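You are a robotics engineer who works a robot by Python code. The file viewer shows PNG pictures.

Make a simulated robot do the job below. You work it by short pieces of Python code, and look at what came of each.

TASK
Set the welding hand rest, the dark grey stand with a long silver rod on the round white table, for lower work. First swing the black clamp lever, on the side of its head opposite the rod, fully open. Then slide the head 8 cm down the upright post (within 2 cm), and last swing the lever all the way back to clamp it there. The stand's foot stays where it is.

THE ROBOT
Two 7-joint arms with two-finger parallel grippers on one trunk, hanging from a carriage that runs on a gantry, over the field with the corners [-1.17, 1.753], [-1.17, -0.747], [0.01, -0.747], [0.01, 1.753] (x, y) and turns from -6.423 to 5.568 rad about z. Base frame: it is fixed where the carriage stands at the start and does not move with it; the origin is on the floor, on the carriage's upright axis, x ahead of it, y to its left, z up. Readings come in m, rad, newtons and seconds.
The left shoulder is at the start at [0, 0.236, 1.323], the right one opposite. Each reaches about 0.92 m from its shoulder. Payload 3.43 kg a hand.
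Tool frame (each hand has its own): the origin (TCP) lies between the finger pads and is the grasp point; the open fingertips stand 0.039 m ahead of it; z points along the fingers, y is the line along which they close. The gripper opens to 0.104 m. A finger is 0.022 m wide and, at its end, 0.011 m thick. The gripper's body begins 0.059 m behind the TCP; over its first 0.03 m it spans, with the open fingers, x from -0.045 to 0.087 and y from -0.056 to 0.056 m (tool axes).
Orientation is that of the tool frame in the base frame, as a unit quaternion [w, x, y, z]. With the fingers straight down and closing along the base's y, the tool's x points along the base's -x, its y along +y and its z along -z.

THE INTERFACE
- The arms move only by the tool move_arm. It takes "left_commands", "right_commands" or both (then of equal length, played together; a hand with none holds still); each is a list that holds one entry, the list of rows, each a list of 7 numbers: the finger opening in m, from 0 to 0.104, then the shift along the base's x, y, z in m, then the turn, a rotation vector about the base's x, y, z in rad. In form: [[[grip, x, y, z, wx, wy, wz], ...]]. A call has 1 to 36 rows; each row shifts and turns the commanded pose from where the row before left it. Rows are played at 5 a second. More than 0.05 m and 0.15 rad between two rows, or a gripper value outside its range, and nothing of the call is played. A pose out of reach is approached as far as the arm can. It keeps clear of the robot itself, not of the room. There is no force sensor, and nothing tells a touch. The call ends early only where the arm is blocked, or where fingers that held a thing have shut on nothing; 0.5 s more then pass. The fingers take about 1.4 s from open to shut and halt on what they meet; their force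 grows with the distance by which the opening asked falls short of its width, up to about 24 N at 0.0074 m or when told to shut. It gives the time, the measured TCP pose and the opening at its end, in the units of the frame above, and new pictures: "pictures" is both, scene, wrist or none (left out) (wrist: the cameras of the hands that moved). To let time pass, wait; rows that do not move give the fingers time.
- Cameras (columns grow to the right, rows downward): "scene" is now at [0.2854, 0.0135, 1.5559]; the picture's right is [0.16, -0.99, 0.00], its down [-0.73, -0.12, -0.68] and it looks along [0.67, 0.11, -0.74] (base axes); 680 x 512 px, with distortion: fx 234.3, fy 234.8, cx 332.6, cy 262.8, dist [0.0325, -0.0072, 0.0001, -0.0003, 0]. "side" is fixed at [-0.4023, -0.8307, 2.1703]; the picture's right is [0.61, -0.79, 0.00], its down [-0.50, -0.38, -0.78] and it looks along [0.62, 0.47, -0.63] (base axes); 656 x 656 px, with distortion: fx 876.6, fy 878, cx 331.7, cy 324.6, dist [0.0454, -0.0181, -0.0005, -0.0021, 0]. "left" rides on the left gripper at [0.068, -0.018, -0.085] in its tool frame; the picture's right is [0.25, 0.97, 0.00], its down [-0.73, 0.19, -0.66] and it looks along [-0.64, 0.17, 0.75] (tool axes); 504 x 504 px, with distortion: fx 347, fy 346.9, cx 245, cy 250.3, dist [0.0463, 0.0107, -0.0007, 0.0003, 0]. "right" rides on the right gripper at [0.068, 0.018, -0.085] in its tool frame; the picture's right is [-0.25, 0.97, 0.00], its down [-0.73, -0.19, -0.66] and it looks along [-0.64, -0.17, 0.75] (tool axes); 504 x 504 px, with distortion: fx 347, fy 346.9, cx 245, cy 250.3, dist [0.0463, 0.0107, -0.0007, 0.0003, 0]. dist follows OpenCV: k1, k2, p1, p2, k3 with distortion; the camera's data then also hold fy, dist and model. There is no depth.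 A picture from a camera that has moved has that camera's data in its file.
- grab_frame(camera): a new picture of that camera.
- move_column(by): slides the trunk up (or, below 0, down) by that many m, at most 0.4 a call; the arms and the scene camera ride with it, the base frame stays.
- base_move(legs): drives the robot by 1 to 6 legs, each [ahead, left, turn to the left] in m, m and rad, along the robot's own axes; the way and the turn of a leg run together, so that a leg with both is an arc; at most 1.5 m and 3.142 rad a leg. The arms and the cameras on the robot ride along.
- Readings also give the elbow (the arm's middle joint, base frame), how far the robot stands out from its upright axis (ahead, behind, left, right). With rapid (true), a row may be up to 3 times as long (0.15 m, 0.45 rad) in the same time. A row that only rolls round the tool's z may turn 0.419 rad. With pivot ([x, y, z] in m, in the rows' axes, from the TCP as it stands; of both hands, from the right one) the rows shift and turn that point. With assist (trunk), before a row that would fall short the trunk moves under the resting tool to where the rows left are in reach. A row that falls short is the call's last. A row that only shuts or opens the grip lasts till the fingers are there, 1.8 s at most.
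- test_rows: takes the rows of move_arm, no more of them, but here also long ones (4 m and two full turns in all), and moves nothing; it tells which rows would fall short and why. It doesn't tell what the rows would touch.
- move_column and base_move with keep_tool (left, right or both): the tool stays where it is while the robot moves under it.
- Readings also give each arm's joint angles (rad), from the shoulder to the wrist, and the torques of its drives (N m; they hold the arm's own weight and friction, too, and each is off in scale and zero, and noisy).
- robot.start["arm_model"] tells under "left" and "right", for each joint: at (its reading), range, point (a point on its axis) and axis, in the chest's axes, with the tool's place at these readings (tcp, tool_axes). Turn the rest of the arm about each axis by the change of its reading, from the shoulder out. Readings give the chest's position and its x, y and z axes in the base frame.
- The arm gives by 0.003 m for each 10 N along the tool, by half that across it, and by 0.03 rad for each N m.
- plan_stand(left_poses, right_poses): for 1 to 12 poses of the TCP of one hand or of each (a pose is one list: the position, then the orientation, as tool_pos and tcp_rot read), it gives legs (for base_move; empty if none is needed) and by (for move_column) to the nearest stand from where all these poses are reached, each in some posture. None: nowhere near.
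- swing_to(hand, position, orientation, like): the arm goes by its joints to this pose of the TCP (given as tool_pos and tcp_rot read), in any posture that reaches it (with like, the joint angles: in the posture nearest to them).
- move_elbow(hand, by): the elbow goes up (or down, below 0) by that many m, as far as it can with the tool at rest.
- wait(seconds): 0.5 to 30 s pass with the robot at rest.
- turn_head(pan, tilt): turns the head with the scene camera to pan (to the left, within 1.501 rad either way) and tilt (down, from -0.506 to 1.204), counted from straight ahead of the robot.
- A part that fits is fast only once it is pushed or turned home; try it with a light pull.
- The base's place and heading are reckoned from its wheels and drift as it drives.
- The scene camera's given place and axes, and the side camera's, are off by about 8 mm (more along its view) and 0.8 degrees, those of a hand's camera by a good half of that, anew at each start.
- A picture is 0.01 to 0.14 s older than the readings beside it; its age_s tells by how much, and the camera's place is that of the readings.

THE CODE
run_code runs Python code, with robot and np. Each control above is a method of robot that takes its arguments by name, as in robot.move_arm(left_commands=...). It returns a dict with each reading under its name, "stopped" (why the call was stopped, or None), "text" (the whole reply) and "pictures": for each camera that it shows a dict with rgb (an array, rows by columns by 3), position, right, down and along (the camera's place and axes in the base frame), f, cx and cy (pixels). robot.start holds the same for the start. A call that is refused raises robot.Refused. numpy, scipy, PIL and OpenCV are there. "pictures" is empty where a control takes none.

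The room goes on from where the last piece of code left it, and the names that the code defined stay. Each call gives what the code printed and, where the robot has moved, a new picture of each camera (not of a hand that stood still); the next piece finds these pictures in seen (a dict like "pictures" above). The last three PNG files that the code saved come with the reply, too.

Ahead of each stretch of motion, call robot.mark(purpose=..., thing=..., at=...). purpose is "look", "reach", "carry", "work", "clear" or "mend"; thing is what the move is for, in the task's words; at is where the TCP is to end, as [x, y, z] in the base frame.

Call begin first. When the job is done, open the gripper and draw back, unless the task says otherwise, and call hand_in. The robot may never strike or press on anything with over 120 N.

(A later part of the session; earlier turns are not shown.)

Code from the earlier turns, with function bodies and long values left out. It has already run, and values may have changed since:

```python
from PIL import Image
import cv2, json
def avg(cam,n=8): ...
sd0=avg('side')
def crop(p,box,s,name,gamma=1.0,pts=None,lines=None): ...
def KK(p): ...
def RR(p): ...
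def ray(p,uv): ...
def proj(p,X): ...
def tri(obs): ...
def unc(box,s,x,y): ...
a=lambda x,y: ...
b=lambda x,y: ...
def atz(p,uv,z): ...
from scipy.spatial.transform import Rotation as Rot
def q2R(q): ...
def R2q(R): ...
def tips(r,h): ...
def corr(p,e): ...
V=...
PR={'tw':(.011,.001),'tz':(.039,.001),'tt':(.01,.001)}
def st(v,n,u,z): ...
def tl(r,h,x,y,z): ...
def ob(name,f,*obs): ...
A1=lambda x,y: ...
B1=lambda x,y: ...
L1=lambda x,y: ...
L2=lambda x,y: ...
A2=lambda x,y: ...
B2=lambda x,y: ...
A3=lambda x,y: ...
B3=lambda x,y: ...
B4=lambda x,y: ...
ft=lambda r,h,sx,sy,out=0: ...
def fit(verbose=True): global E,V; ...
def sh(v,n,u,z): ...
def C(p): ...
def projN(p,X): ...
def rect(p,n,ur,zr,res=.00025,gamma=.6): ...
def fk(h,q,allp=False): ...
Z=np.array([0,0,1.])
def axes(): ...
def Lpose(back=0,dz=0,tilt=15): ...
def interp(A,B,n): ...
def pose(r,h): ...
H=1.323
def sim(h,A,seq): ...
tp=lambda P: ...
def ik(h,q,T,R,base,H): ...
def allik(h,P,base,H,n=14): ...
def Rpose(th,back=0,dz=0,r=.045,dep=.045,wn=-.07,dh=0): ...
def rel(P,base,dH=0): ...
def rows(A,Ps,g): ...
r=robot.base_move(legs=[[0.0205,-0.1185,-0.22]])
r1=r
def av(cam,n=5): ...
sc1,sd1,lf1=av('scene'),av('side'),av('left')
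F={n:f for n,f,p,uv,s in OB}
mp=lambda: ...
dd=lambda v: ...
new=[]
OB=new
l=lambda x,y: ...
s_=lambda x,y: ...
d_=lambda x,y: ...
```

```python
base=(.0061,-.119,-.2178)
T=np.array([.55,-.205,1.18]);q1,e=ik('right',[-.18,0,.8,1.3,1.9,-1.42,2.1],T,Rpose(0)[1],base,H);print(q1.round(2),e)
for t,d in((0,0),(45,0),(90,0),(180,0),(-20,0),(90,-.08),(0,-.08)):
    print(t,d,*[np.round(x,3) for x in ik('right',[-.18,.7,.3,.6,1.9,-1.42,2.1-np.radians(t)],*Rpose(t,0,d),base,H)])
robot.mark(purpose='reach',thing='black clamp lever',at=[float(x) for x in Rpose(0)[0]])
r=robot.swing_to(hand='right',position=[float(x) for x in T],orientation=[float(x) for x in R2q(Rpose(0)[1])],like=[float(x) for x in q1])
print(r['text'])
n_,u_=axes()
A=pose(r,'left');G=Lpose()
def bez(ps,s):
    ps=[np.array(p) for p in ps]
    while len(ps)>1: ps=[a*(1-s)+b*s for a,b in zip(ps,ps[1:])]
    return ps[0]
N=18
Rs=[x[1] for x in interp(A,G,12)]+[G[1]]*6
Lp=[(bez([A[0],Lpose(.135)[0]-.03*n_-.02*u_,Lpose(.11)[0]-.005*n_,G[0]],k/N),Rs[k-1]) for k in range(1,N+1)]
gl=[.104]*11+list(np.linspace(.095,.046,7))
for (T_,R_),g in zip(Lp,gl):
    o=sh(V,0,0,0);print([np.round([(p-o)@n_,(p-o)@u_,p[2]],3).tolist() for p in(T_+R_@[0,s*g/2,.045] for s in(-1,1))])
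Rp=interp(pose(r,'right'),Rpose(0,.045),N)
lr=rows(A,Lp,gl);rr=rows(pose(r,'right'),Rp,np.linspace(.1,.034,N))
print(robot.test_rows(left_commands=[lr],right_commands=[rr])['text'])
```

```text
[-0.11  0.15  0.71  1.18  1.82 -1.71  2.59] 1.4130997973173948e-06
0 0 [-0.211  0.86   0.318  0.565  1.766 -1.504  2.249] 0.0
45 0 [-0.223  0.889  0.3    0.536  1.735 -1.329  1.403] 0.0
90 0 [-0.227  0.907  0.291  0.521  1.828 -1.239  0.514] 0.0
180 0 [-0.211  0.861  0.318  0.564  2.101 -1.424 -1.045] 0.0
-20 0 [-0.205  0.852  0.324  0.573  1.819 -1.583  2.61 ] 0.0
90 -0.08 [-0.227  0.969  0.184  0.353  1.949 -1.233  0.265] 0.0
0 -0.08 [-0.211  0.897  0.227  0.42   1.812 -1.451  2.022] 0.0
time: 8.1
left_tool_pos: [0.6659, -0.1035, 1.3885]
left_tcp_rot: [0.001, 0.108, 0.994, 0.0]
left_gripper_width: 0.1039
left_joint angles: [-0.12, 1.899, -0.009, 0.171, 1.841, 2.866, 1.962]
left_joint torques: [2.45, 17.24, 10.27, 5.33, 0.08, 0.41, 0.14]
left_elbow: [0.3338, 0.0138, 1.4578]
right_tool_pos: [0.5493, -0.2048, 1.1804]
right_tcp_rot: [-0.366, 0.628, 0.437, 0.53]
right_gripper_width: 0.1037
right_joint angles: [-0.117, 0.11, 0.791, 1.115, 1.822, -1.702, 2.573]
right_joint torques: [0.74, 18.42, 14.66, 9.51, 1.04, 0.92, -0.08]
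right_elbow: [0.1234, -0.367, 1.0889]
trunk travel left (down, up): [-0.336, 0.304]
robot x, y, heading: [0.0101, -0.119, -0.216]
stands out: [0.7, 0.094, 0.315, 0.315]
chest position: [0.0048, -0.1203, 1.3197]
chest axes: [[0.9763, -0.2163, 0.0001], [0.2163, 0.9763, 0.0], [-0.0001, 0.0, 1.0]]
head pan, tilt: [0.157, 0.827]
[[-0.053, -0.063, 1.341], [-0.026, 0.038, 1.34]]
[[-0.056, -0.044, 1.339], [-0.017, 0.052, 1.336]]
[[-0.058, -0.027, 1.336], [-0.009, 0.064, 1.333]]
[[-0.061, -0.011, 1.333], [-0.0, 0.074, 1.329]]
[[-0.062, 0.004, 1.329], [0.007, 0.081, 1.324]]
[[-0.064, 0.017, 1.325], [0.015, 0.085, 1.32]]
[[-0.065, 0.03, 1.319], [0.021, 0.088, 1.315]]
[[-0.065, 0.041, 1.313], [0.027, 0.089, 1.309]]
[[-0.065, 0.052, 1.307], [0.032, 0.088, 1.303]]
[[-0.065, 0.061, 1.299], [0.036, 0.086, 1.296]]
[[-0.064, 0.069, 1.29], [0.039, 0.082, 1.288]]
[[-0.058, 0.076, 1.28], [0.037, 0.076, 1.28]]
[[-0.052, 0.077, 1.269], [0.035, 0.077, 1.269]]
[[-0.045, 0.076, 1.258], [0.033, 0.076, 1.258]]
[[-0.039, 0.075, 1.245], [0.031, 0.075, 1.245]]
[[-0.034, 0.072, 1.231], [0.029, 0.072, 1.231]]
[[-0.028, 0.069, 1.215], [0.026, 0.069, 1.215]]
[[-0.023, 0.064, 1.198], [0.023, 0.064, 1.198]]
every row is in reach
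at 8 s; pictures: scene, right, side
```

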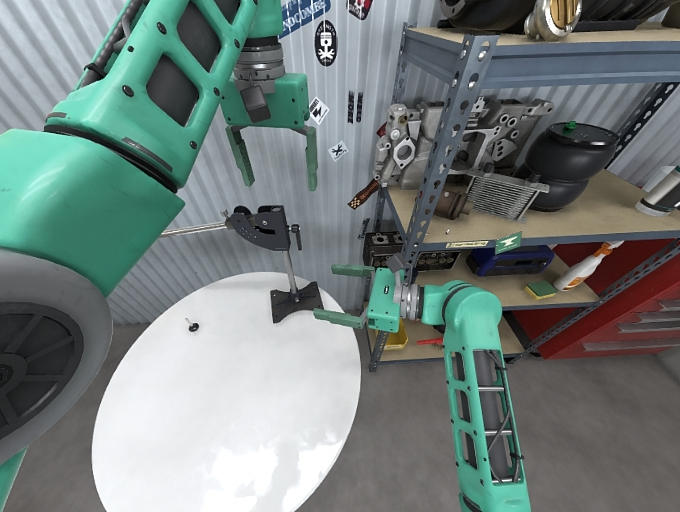

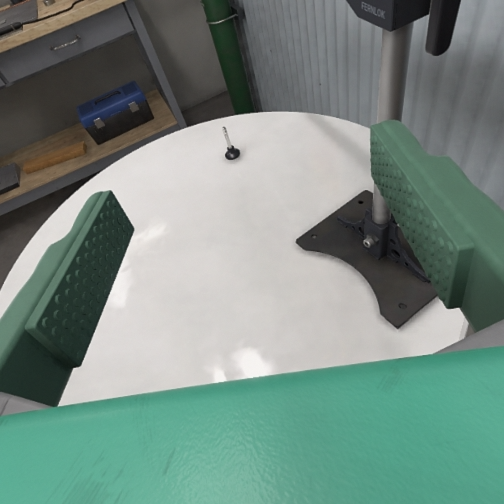

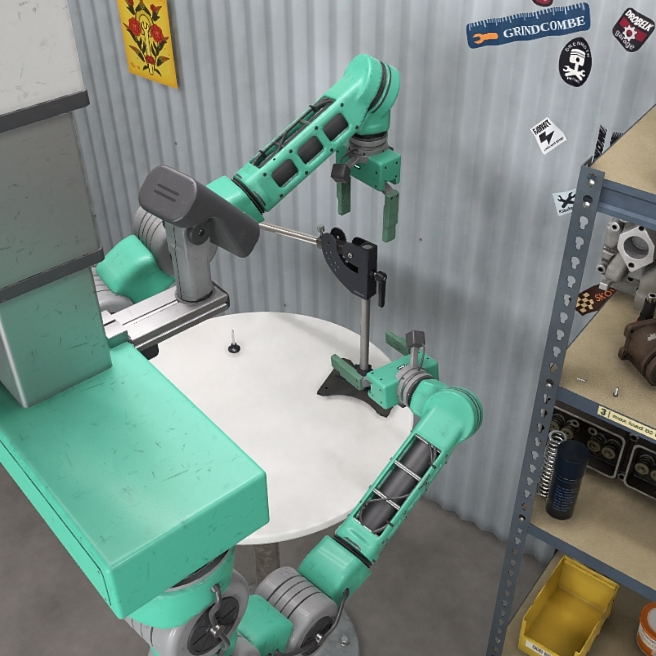

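```python
r2=r;rt2=av('right',3)
robot.mark(purpose='reach',thing='head of the welding hand rest and its black clamp lever',at=[float(x) for x in Lpose()[0]])
r=robot.move_arm(left_commands=[lr],right_commands=[rr]);print(r['text'])
CL,CR=Lp[-1],Rp[-1];r3=r
print(CL[0],CR[0])
sc3,sd3,lf3,rt3=av('scene'),av('side'),av('left',3),av('right',3)
crop(C(lf3),(0,0,504,504),2,'a.png',.7,mp())
crop(C(rt3),(0,0,504,504),2,'b.png',.7,mp()+tips(r,'right'))
crop(C(sc3),(200,160,400,300),5,'c.png',.7,mp()+tips(r,'right')+tips(r,'left'))
```

```text
time: 12.1
left_tool_pos: [0.7152, -0.0004, 1.2413]
left_tcp_rot: [0.088, 0.729, 0.672, -0.093]
left_gripper_width: 0.0455
left_joint angles: [0.134, 1.223, 0.447, 0.351, 2.302, 2.67, 0.571]
left_joint torques: [2.19, 18.07, 10.78, 5.44, 0.27, 0.66, 0.13]
left_elbow: [0.3635, 0.0815, 1.3172]
right_tool_pos: [0.6773, -0.1984, 1.1885]
right_tcp_rot: [-0.369, 0.629, 0.439, 0.526]
right_gripper_width: 0.0334
right_joint angles: [-0.147, 0.763, 0.443, 0.585, 1.808, -1.602, 2.321]
right_joint torques: [0.22, 26.45, 16.2, 10.12, 0.95, 0.87, 0.0]
right_elbow: [0.2295, -0.3697, 1.182]
left joints allow a turn about the tool's z of: [3.665, -2.443]
right joints allow a turn about the tool's z of: [0.698, -5.411]
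trunk travel left (down, up): [-0.336, 0.304]
robot x, y, heading: [0.0101, -0.119, -0.216]
stands out: [0.723, 0.094, 0.386, 0.316]
chest position: [0.0046, -0.1202, 1.32]
chest axes: [[0.9763, -0.2163, -0.0001], [0.2163, 0.9763, 0.0001], [0.0001, -0.0001, 1.0]]
head pan, tilt: [0.157, 0.827]
[ 7.15993326e-01 -1.41869375e-04  1.24162310e+00] [ 0.67670678 -0.1969785   1.18870966]
at 12 s; pictures: scene, right, left, side, a.png, b.png, c.png
```

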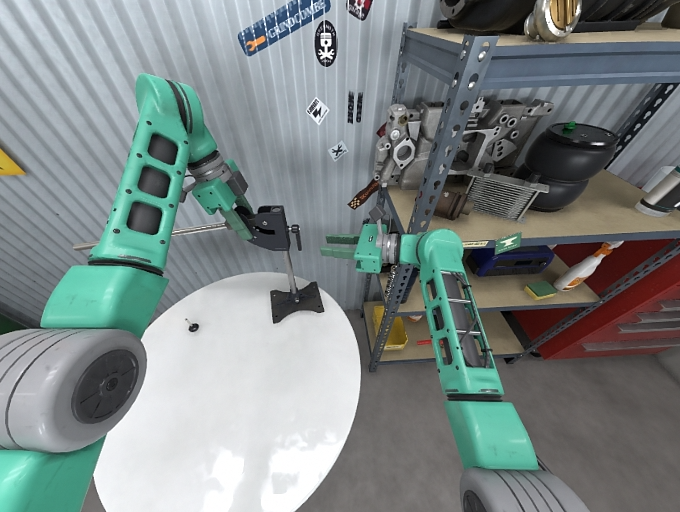

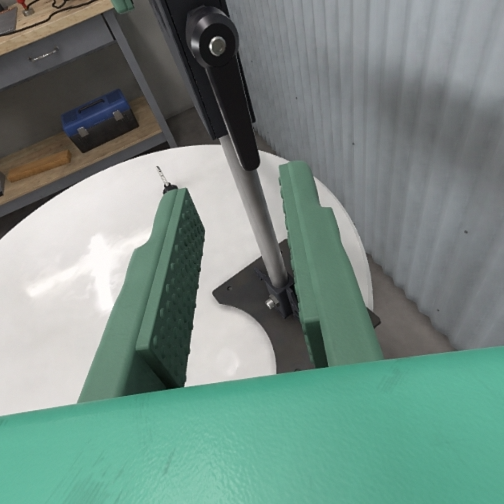

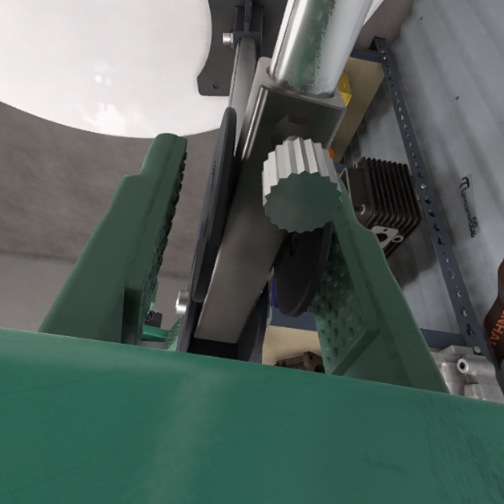

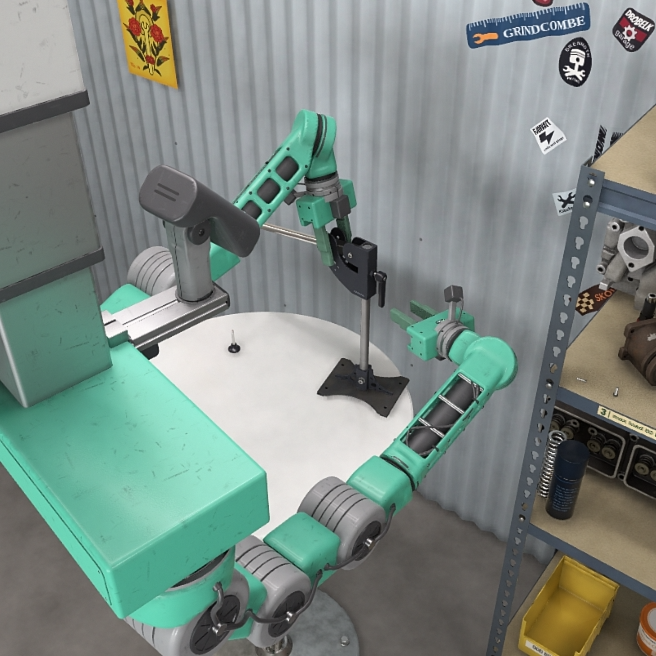

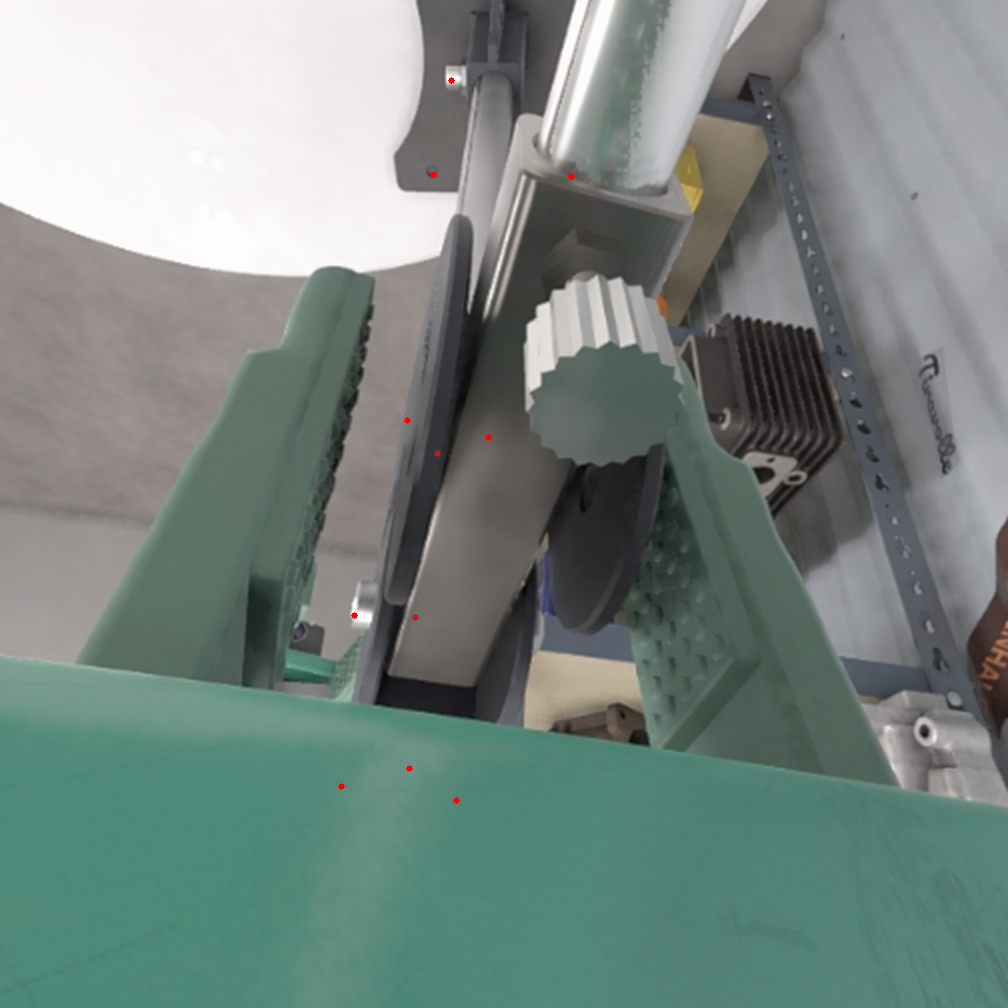

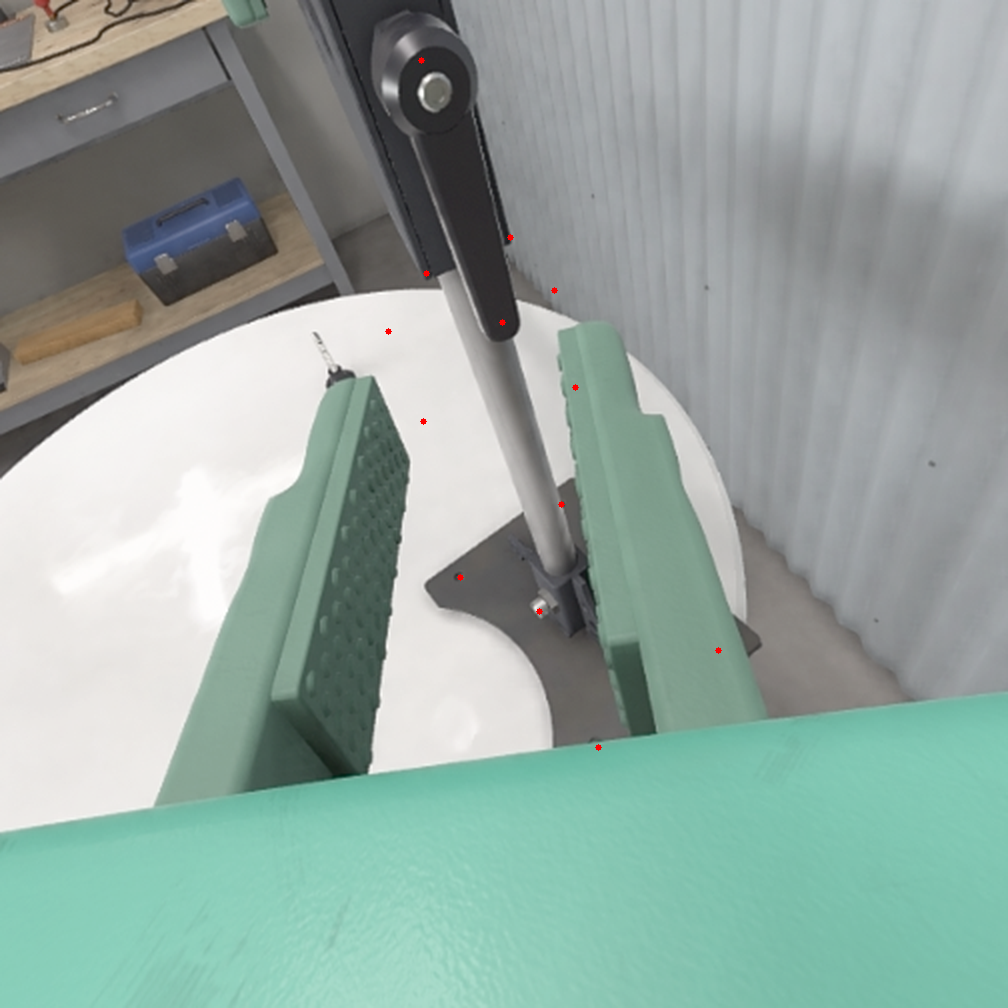

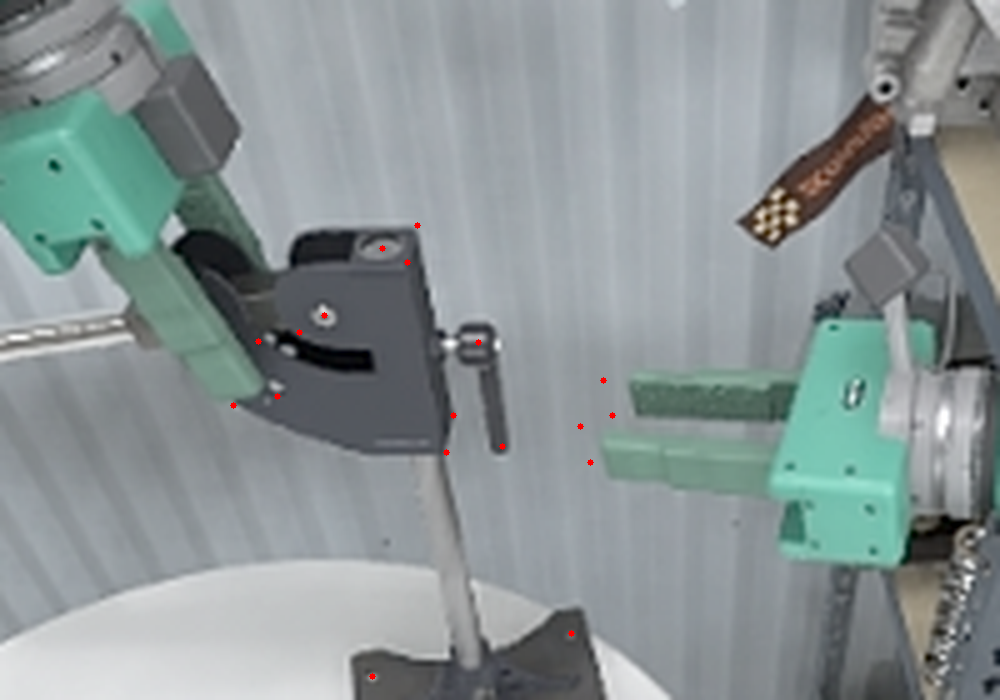

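```python
def onplane(p,uv,P0,nn):
    o,d=ray(C(p),uv);return o+d*((P0-o)@nn)/(d@nn)
def hd(X):
    n,u=axes();o=sh(V,0,0,0);return np.array([(X-o)@n,(X-o)@u,X[2]])
T_,R_=pose(r3,'right');w=r3['right_gripper_width']
for s,uv in((-1,(373,376)),(-1,(410,465)),(1,(557,331))):
    print('R tip',(R_.T@(onplane(rt3,L2(*uv),T_+R_[:,1]*s*w/2,R_[:,1])-T_)).round(4),(R_.T@(onplane(rt3,L2(*uv),T_+R_[:,0]*(.0105 if uv[1]<400 else -.0105),R_[:,0])-T_)).round(4))
T_,R_=pose(r3,'left')
print('L tip',(R_.T@(onplane(lf3,L2(375,277),T_+R_[:,0]*.0105,R_[:,0])-T_)).round(4))
for uv in((281,582),(761,662)): print('L pad root',(R_.T@(onplane(lf3,L2(*uv),T_+R_[:,0]*.0105,R_[:,0])-T_)).round(4))
nn=Z*np.cos(.19)+u_*np.sin(.19)
for uv in((520,168),(692,214),(388,676),(477,686)):
    X=onplane(lf3,L2(*uv),sh(V,0,V['pu'],V['pz'])+nn*.009,nn);print('sleeve',hd(X).round(4),(R_.T@(X-T_)).round(4))
for nm,uv,uu in(('screw',(434,91),-.0445),('tip',(503,341),-.042),('a',(487,330),-.042),('b',(520,322),-.042),('c',(418,145),-.0405),('d',(472,132),-.0405)):
    print(nm,hd(onplane(rt3,L2(*uv),sh(V,0,uu,0),u_)).round(4))
print(hd(T_))
```

```text
R tip [ 0.0126 -0.0167  0.0195] [ 0.0105 -0.018   0.0234]
R tip [-0.0073 -0.0167  0.0188] [-0.0105 -0.0182  0.0233]
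R tip [ 0.0242  0.0167 -0.0023] [0.0105 0.016  0.0238]
L tip [ 0.0105 -0.0249  0.0306]
L pad root [ 0.0105 -0.0249 -0.0397]
L pad root [ 0.0105  0.0257 -0.0392]
sleeve [-0.0105  0.12    1.2386] [ 0.0435 -0.01   -0.0086]
sleeve [0.0084 0.1202 1.2385] [ 0.0438  0.0089 -0.0086]
sleeve [-0.0091  0.0217  1.2575] [-0.0564 -0.008  -0.0019]
sleeve [0.009  0.0229 1.2572] [-0.0551  0.0101 -0.002 ]
screw [-8.0000e-04 -4.4500e-02  1.2154e+00]
tip [-0.0017 -0.042   1.149 ]
a [-0.0051 -0.042   1.1546]
b [ 0.0044 -0.042   1.1527]
c [-0.007  -0.0405  1.2055]
d [ 0.0054 -0.0405  1.2035]
[-7.71628604e-04  7.56828450e-02  1.24130000e+00]
at 12 s; pictures: none, as the robot has not moved
```

```python
DH=-.0008*n_-.0015*Z
RP=lambda th,back=0,dz=0:Rpose(th,back,dz,r=.047,dep=.006,wn=-.068,dh=DH)
for t,d in((0,0),(90,0),(90,-.08),(45,-.08),(0,-.08)):
    q,e=ik('right',[-.18,.7,.3,.6,1.9,-1.42,2.1-np.radians(t)],*RP(t,0,d),base,1.32);p=fk('right',q,True)[2]
    print(t,d,q.round(2),round(e,4),np.linalg.norm(p[5]-p[1]).round(3))
RP=lambda th,back=0,dz=0:Rpose(th,back,dz,r=.047,dep=.006,wn=-.088,dh=DH)
for t,d in((0,0),(90,0),(90,-.08),(45,-.08),(0,-.08)):
    q,e=ik('right',[-.18,.7,.3,.6,1.9,-1.42,2.1-np.radians(t)],*RP(t,0,d),base,1.32);p=fk('right',q,True)[2]
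    print(t,d,q.round(2),round(e,4),np.linalg.norm(p[5]-p[1]).round(3))
for t in(0,15,30,45):
    T_,R_=RP(t);print(t,[hd(T_+R_@[x,y,.02]).round(4).tolist() for x in(-.011,.011) for y in(-.02,.007)])
```

```text
0 0 [-0.26  0.99  0.24  0.43  1.75 -1.43  2.15] 0.0 0.688
90 0 [-0.28  1.16  0.14  0.29  1.88 -1.17  0.34] 0.0 0.699
90 -0.08 [-0.28  1.22  0.02  0.15  2.   -1.14  0.09] 0.0086 0.703
45 -0.08 [-0.28  1.21  0.02  0.15  1.86 -1.18  0.97] 0.007 0.703
0 -0.08 [-0.26  1.19  0.04  0.14  1.84 -1.36  1.81] 0.0014 0.703
0 0 [-0.27  0.86  0.31  0.56  1.68 -1.34  2.21] 0.0 0.673
90 0 [-0.29  1.    0.24  0.44  1.78 -1.08  0.42] 0.0 0.687
90 -0.08 [-0.29  1.2   0.04  0.14  2.01 -1.09  0.06] 0.0007 0.703
45 -0.08 [-0.28  1.08  0.11  0.24  1.82 -1.13  1.03] 0.0 0.701
0 -0.08 [-0.27  0.91  0.21  0.4   1.75 -1.29  1.97] 0.0 0.691
0 [[-0.0156, -0.0201, 1.1562], [0.0098, -0.0293, 1.1562], [-0.0143, -0.0165, 1.1779], [0.0111, -0.0256, 1.1779]]
15 [[0.0002, -0.0214, 1.1534], [0.0248, -0.0302, 1.16], [-0.0035, -0.016, 1.1744], [0.0211, -0.0248, 1.181]]
30 [[0.0161, -0.023, 1.1547], [0.0385, -0.031, 1.1676], [0.0077, -0.016, 1.1737], [0.03, -0.024, 1.1866]]
45 [[0.0313, -0.0249, 1.16], [0.0498, -0.0315, 1.1785], [0.0185, -0.0164, 1.1758], [0.037, -0.0231, 1.1943]]
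at 12 s; pictures: none, as the robot has not moved
```

```python
RP=lambda th,back=0,dz=0:Rpose(th,back,dz,r=.047,dep=.007,wn=-.065-.03*np.sin(np.radians(th))**2,dh=DH)
N=8
G=(Lpose()[0]-.0002*n_,Rot.from_rotvec([0,0,.008]).as_matrix()@Lpose()[1])
lr=rows(CL,interp(CL,G,2)+[G]*(N-2),[.04,.034,.028,.022,.015,0,0,0])
Rp=interp(CR,RP(0,.028),4)+interp(RP(0,.028),RP(0),4)
rr=rows(CR,Rp,[.02]*N)
robot.mark(purpose='reach',thing='black clamp lever, with the head held',at=[float(x) for x in RP(0)[0]])
r=robot.move_arm(left_commands=[lr],right_commands=[rr]);print(r['text'])
CL,CR=G,Rp[-1];r4=r
sc4,sd4,rt4=av('scene'),av('side'),av('right',3)
crop(C(sc4),(220,180,360,290),7,'a.png',.7,mp())
crop(C(sd4),(300,210,450,430),5,'b.png',.7,mp())
print(robot.test_rows(right_commands=[rows(CR,[RP(t) for t in range(6,181,6)],.013)])['text'])
```

```text
time: 14.2
left_tool_pos: [0.7159, 0.0004, 1.2409]
left_tcp_rot: [0.091, 0.724, 0.677, -0.095]
left_gripper_width: 0.0289
left_joint angles: [0.136, 1.218, 0.445, 0.363, 2.307, 2.67, 0.586]
left_joint torques: [2.02, 17.72, 11.68, 5.72, 0.43, 0.95, 0.04]
left_elbow: [0.3669, 0.0855, 1.3166]
right_tool_pos: [0.7047, -0.1219, 1.1703]
right_tcp_rot: [-0.371, 0.626, 0.447, 0.52]
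right_gripper_width: 0.0197
right_joint angles: [-0.262, 1.025, 0.223, 0.393, 1.761, -1.442, 2.131]
right_joint torques: [0.05, 28.98, 16.43, 10.15, 1.04, 0.69, -0.07]
right_elbow: [0.2579, -0.3374, 1.2212]
left joints allow a turn about the tool's z of: [3.665, -2.443]
right joints allow a turn about the tool's z of: [0.873, -5.061]
trunk travel left (down, up): [-0.336, 0.304]
robot x, y, heading: [0.0101, -0.119, -0.216]
stands out: [0.732, 0.094, 0.386, 0.323]
chest position: [0.005, -0.1204, 1.32]
chest axes: [[0.9763, -0.2164, 0.0003], [0.2164, 0.9763, 0.0], [-0.0003, 0.0001, 1.0]]
head pan, tilt: [0.157, 0.827]
every row is in reach
at 14 s; pictures: scene, right, left, side, a.png, b.png
```

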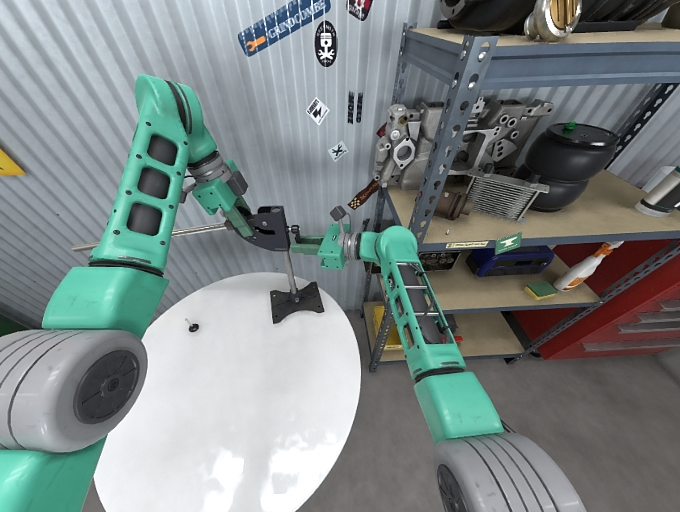

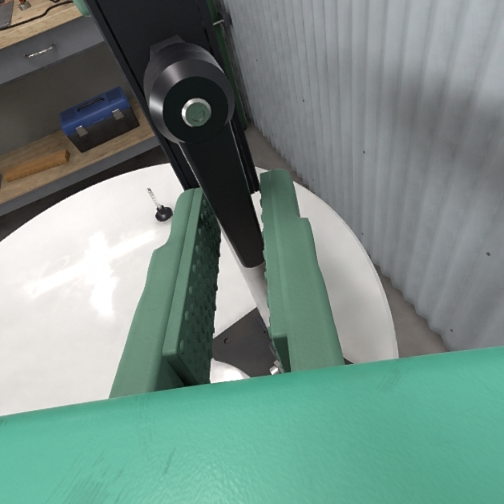

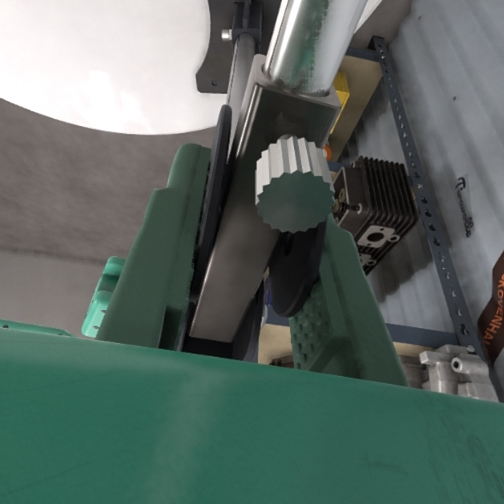

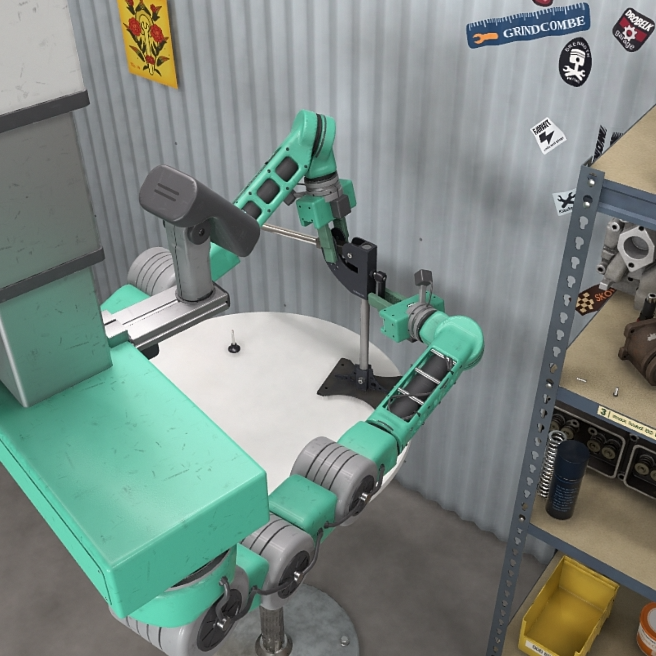

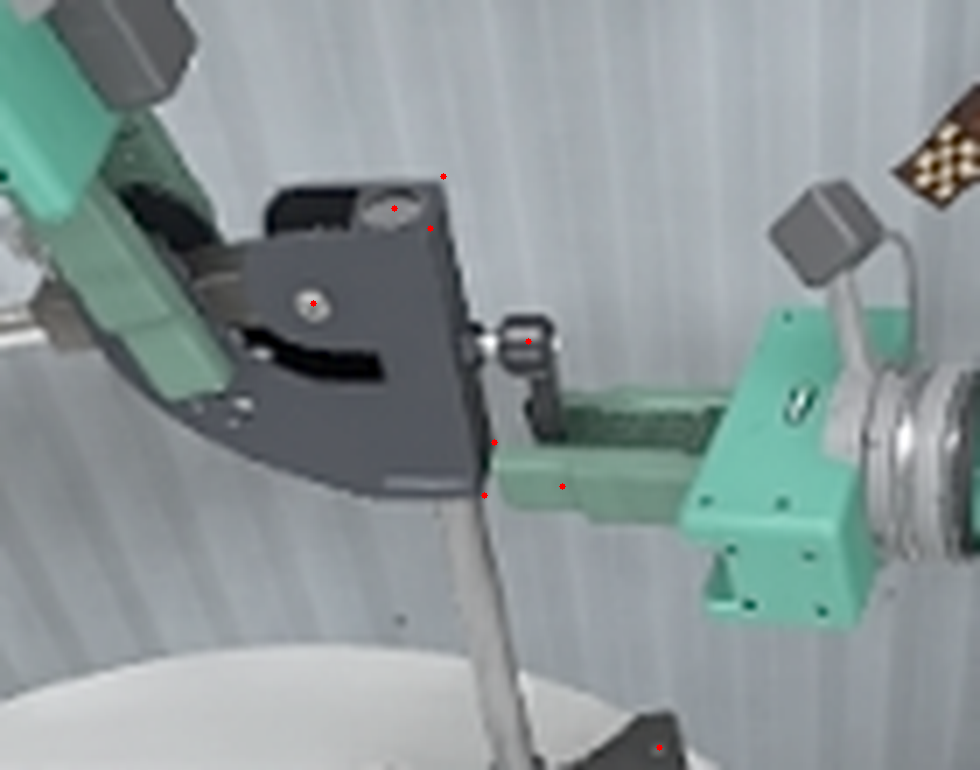

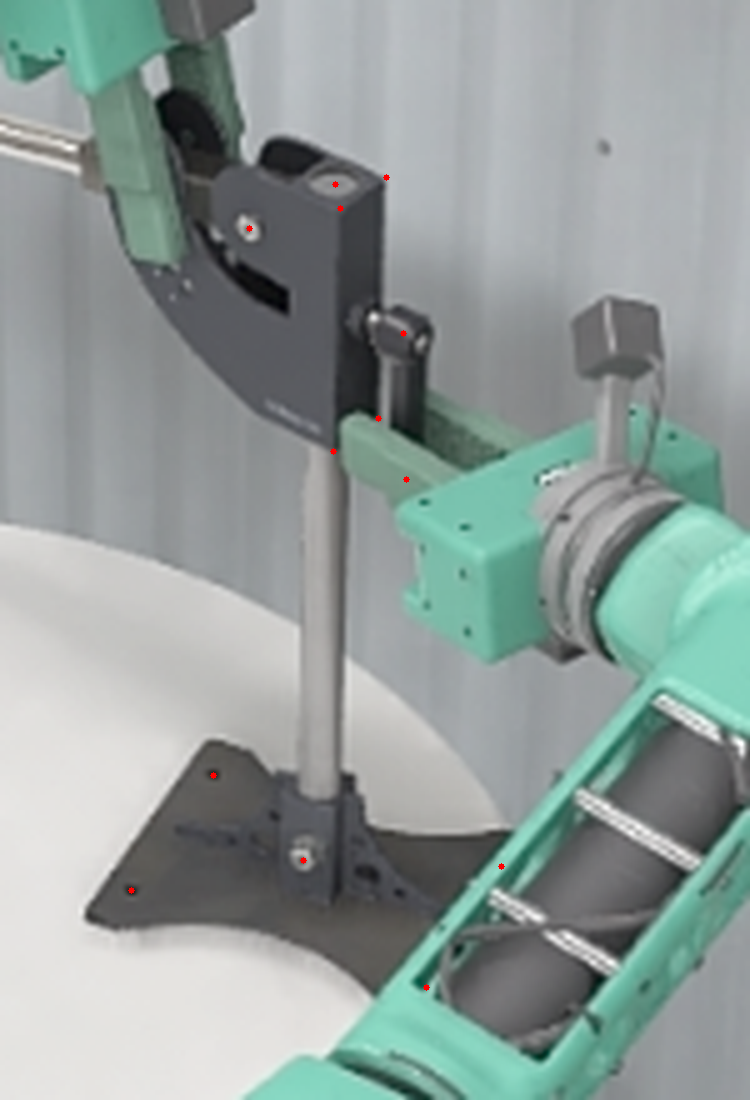

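```python
def rectL(p,dz=0,uu=-.042,res=.0002,half=.085,th=None):
    g=np.arange(-half,half,res);Nn,Zz=np.meshgrid(g,-g)
    c0=sh(V,0,uu,V['hz']+dz)+DH
    X=(c0+Nn[...,None]*n_+Zz[...,None]*Z).reshape(-1,3)
    uv=projN(C(p),X).reshape(*Nn.shape,2).astype(np.float32)
    im=cv2.remap((255*(p['rgb']/255.)**.55).astype(np.uint8),uv[...,0],uv[...,1],cv2.INTER_CUBIC)
    m=int(half/res);cv2.drawMarker(im,(m,m),(255,0,0),0,14,1)
    for t in range(-30,200,10):
        d=np.array([np.sin(np.radians(t)),np.cos(np.radians(t))])
        cv2.line(im,tuple((m+d*.07/res).astype(int).tolist()),tuple((m+d*.075/res).astype(int).tolist()),(255,0,0),1);cv2.putText(im,str(t),tuple((m+d*.079/res-[10,-4]).astype(int).tolist()),0,.4,(255,0,0))
    if th is not None:
        d=np.array([np.sin(np.radians(th)),np.cos(np.radians(th))]);cv2.line(im,(m,m),tuple((m+d*.07/res).astype(int).tolist()),(255,255,0),1)
    return im
def rep_(r):
    for h,Cm in(('left',CL),('right',CR)):
        T_,R_=pose(r,h)
        print(h,'err mm',((T_-Cm[0])*1e3).round(1),'rot',Rot.from_matrix(R_@Cm[1].T).as_rotvec().round(3),'w',r[h+'_gripper_width'],'tq',r[h+'_joint torques'])
    print('stopped',r['stopped'],'t',r['time'],'chest',r['chest position'])
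TH=0;DZ=0
def swing(ths,g=.014):
    global CR,TH
    Ps=[RP(t,0,DZ) for t in ths]
    r=robot.move_arm(right_commands=[rows(CR,Ps,g)]);CR=Ps[-1];TH=ths[-1];print('theta',TH);rep_(r);return r
Image.fromarray(rectL(rt4,th=0)).save('a.png');rep_(r4)
robot.mark(purpose='work',thing='black clamp lever',at=[float(x) for x in RP(8)[0]])
r=swing([0,0,2,4,6,8])
rt=av('right',3);Image.fromarray(rectL(rt,th=TH)).save('b.png')
```

```text
left err mm [ 0.1  0.5 -0.7] rot [-0.002 -0.003  0.001] w 0.0289 tq [2.02, 17.72, 11.68, 5.72, 0.43, 0.95, 0.04]
right err mm [ 0.4 -1.6 -0.5] rot [-0.001  0.     0.004] w 0.0197 tq [0.05, 28.98, 16.43, 10.15, 1.04, 0.69, -0.07]
stopped None t 14.2 chest [0.005, -0.1204, 1.32]
theta 8
left err mm [-0.6  1.1  0.2] rot [-0.002 -0.001  0.019] w 0.0293 tq [-0.48, 17.66, 11.37, 5.49, 0.84, 1.5, -0.5]
right err mm [-2.   0.5  0.1] rot [-0.003  0.012  0.01 ] w 0.0169 tq [4.14, 29.55, 15.36, 9.52, 0.18, 2.53, -0.24]
stopped None t 16.8 chest [0.0043, -0.1201, 1.32]
at 17 s; pictures: scene, right, side, a.png, b.png
```

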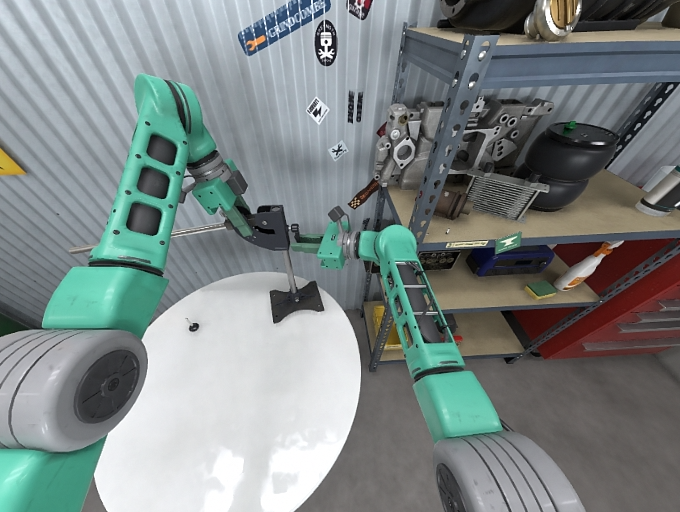

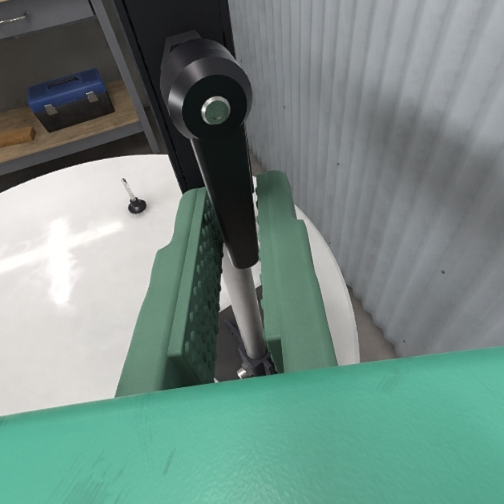

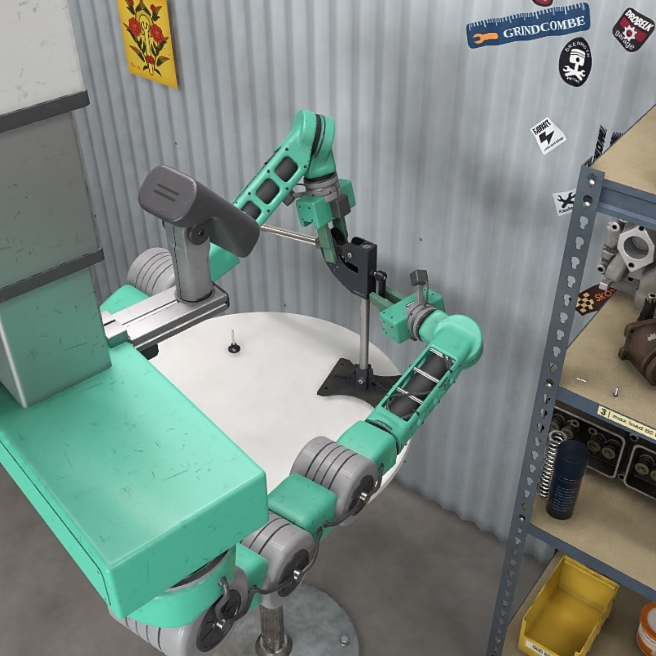

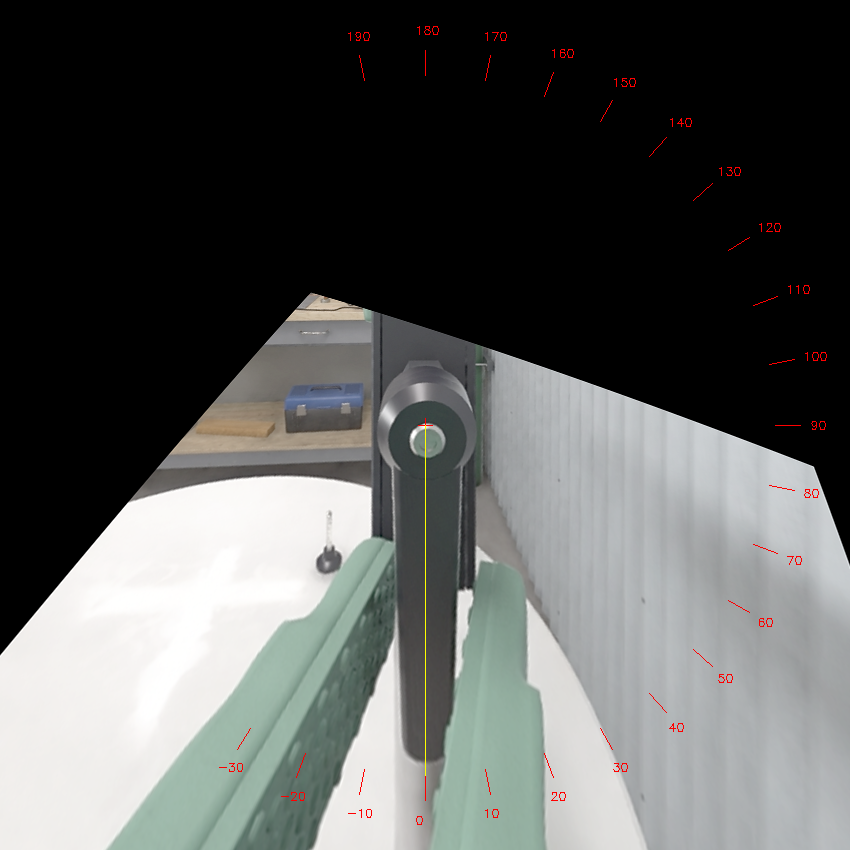

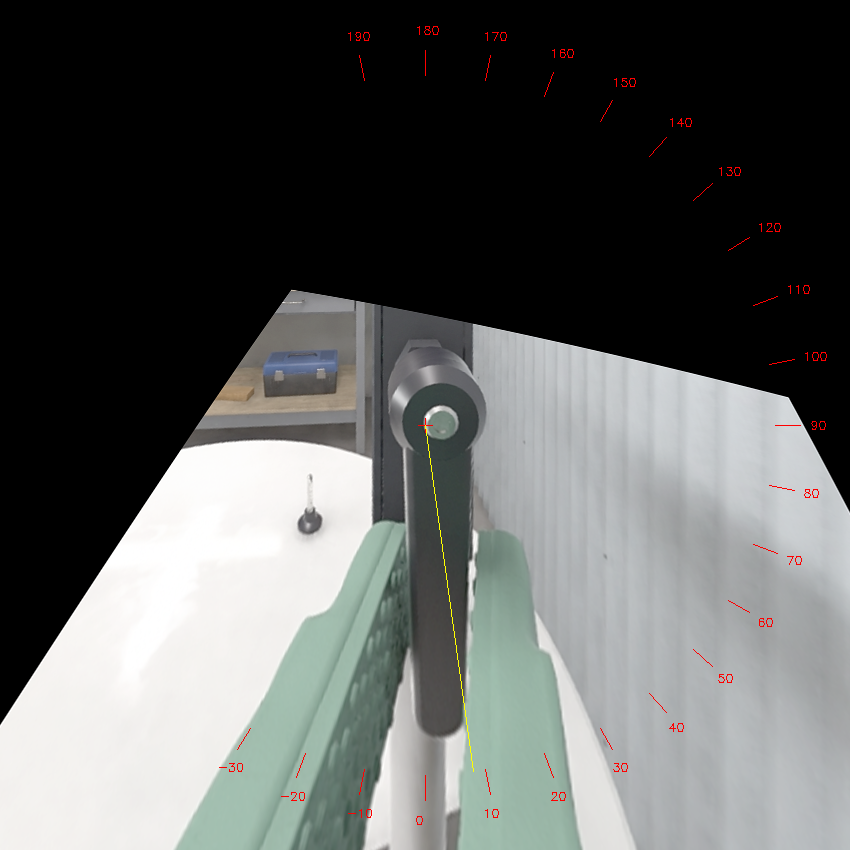

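```python
robot.mark(purpose='work',thing='black clamp lever',at=[float(x) for x in RP(-9)[0]])
r=swing([4,0,-3,-5,-7,-9])
rt=av('right',3);Image.fromarray(rectL(rt,th=TH)).save('b.png')
sd=av('side');crop(C(sd),(300,210,450,430),5,'a.png',.7,mp())
```

```text
theta -9
left err mm [-1.3 -0.6 -0.8] rot [-0.001  0.001 -0.025] w 0.0287 tq [3.29, 17.66, 11.41, 6.64, 0.27, 0.29, 0.8]
right err mm [ 4.6 -3.5  0.5] rot [-0.003 -0.009 -0.004] w 0.0173 tq [-4.05, 28.36, 15.91, 9.56, 1.44, -0.84, 0.26]
stopped None t 18.3 chest [0.0051, -0.1206, 1.32]
at 18 s; pictures: scene, right, side, b.png, a.png
```

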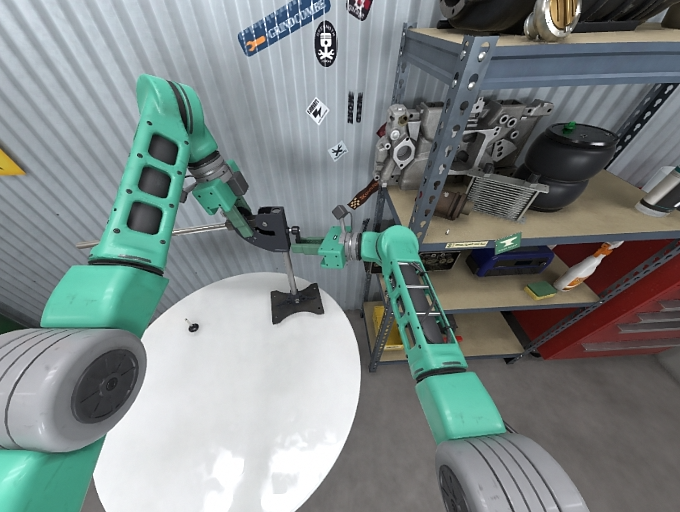

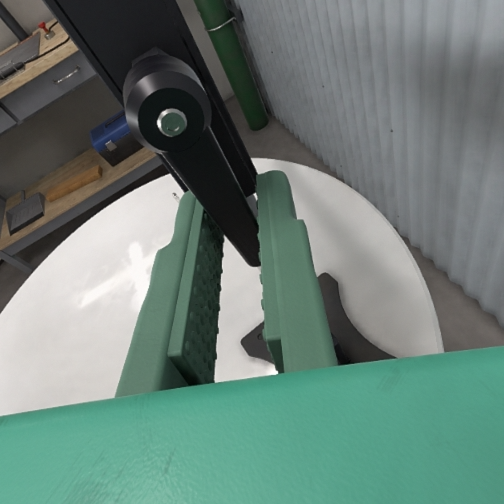

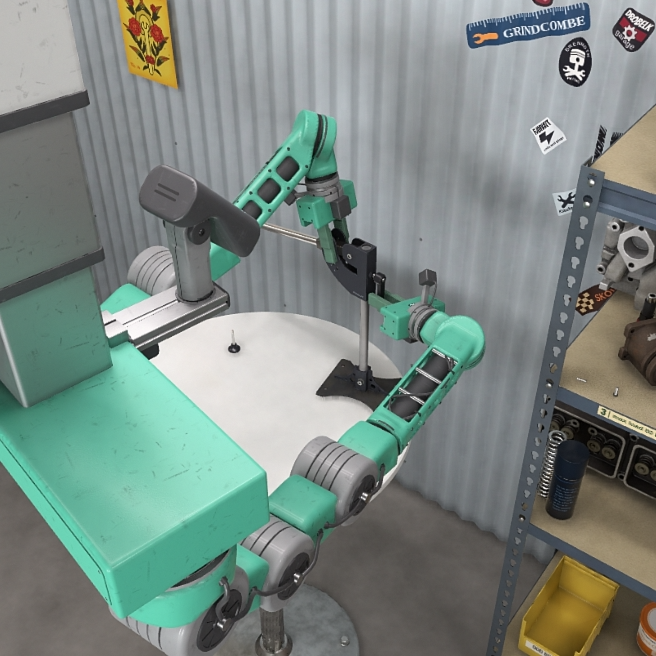

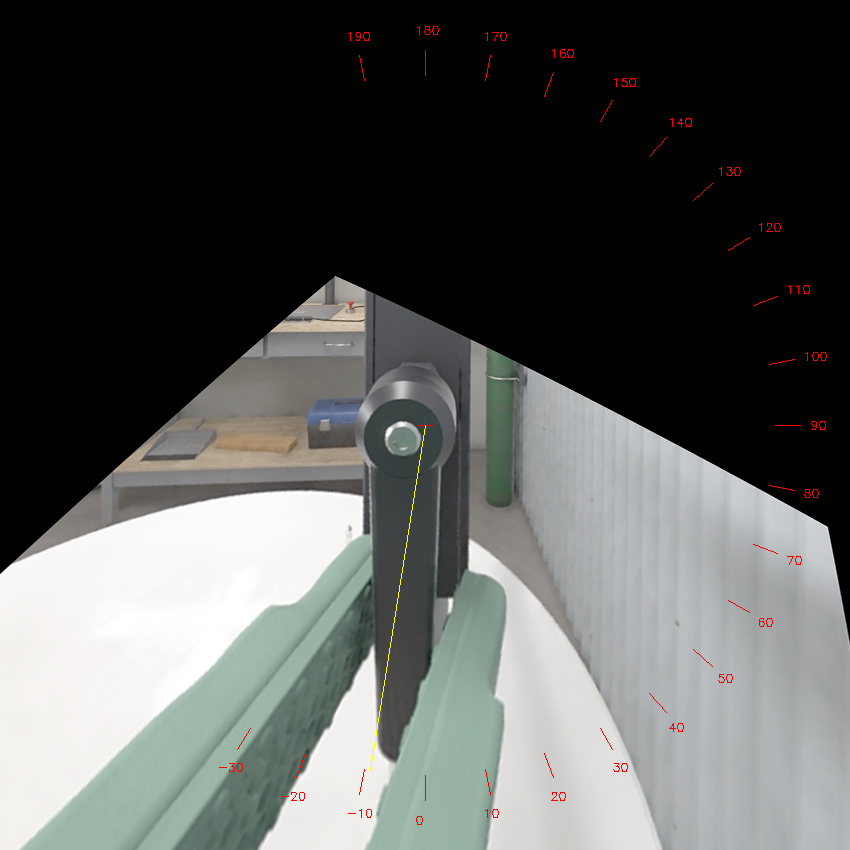

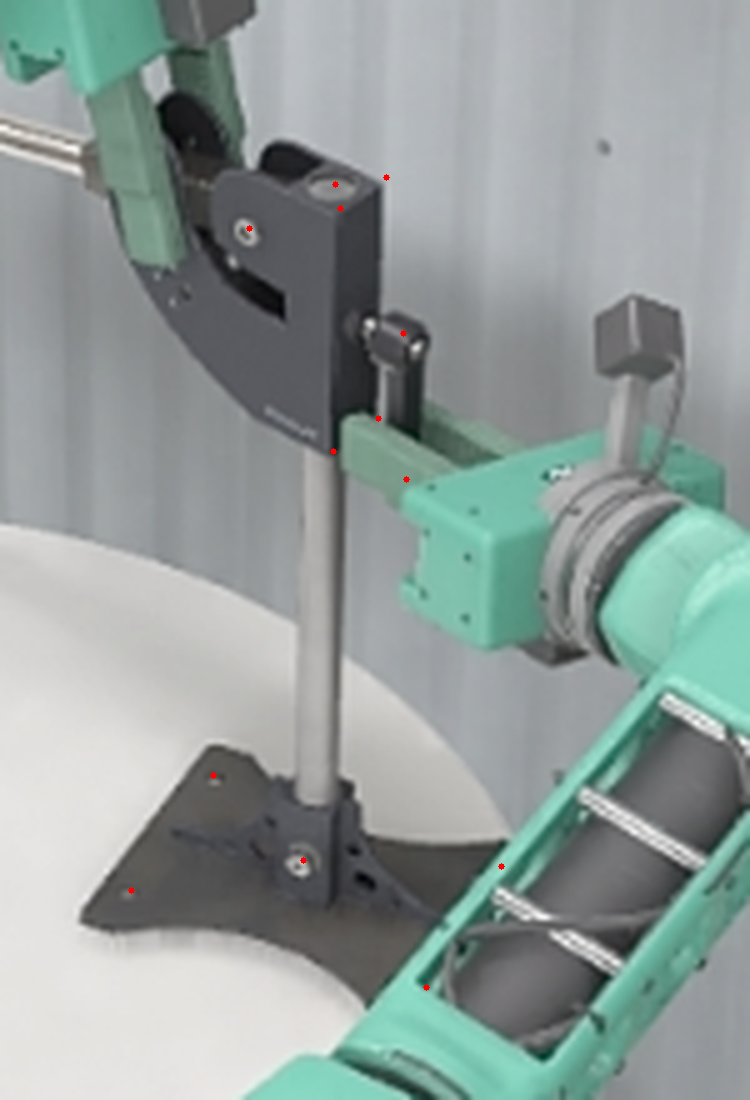

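```python
r5=r;rt5=rt
def jac(r,h):
    T,Rt,pts,axs=fk(h,r[h+'_joint angles'],True);Rb=np.array(r['chest axes']).T
    return np.array([np.r_[Rb@np.cross(a,T-p),Rb@a] for p,a in zip(pts,axs)])
def wrench(r,h,dt):
    J=jac(r,h);s=np.array([1.,1.2,1.,.8,.15,.15,.08]);pr=np.array([15,15,15,1,1,1.])
    A=np.vstack([J/s[:,None],np.diag(1/pr)]);w=np.linalg.lstsq(A,np.r_[np.array(dt)/s,np.zeros(6)],rcond=None)[0]
    B=np.array([n_,u_,Z]);return np.r_[B@w[:3],B@w[3:]].round(2)
print(jac(r4,'right').round(2))
tR0=np.array(r4['right_joint torques']);tL0=np.array(r4['left_joint torques'])
print('R+',wrench(r4,'right',np.array([4.14,29.55,15.36,9.52,0.18,2.53,-0.24])-tR0),'L+',wrench(r4,'left',np.array([-0.48,17.66,11.37,5.49,0.84,1.5,-0.5])-tL0))
print('R-',wrench(r4,'right',np.array(r5['right_joint torques'])-tR0),'L-',wrench(r4,'left',np.array(r5['left_joint torques'])-tL0))
T_,R_=pose(r4,'right')
for uv,x in(((201,187),.0105),((221,232),-.0105),((261,174),.0105),((180,193),.0105)):
    X=onplane(rt4,uv,T_+R_[:,0]*x,R_[:,0]);print((R_.T@(X-T_)).round(4),hd(X).round(4))
crop(rt4,(110,0,330,290),4,'a.png',.4);crop(rt5,(90,0,310,290),4,'b.png',.4)
crop(lf1,(215,90,275,165),12,'c.png',.45)
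```

```text
[[ 0.23 -0.75  0.    0.   -0.   -1.  ]
 [ 0.15  0.01  0.76  0.04 -1.    0.  ]
 [ 0.07  0.    0.62  0.04 -1.    0.  ]
 [ 0.05  0.    0.46  0.04 -1.    0.  ]
 [-0.02  0.04  0.2   1.    0.04  0.07]
 [ 0.15 -0.03  0.1   0.55  0.19 -0.81]
 [ 0.   -0.   -0.    0.32  0.93 -0.18]]
R+ [ 1.324e+01 -3.000e-01 -2.850e+00 -1.000e-02 -1.900e-01 -9.000e-02] L+ [-6.95 -2.07  0.43  0.44  0.03 -0.56]
R- [-9.03  1.76  0.94 -0.1   0.42  0.24] L- [12.36 -0.64 -1.22 -0.48 -0.13  0.81]
[ 0.0105 -0.0124  0.0217] [-0.0082 -0.0207  1.1766]
[-0.0105 -0.0114  0.0212] [-0.0084 -0.0251  1.1561]
[0.0105 0.0097 0.0208] [ 0.0129 -0.027   1.1768]
[ 0.0105 -0.0203  0.0209] [-0.016  -0.0194  1.1768]
at 18 s; pictures: a.png, b.png, c.png
```

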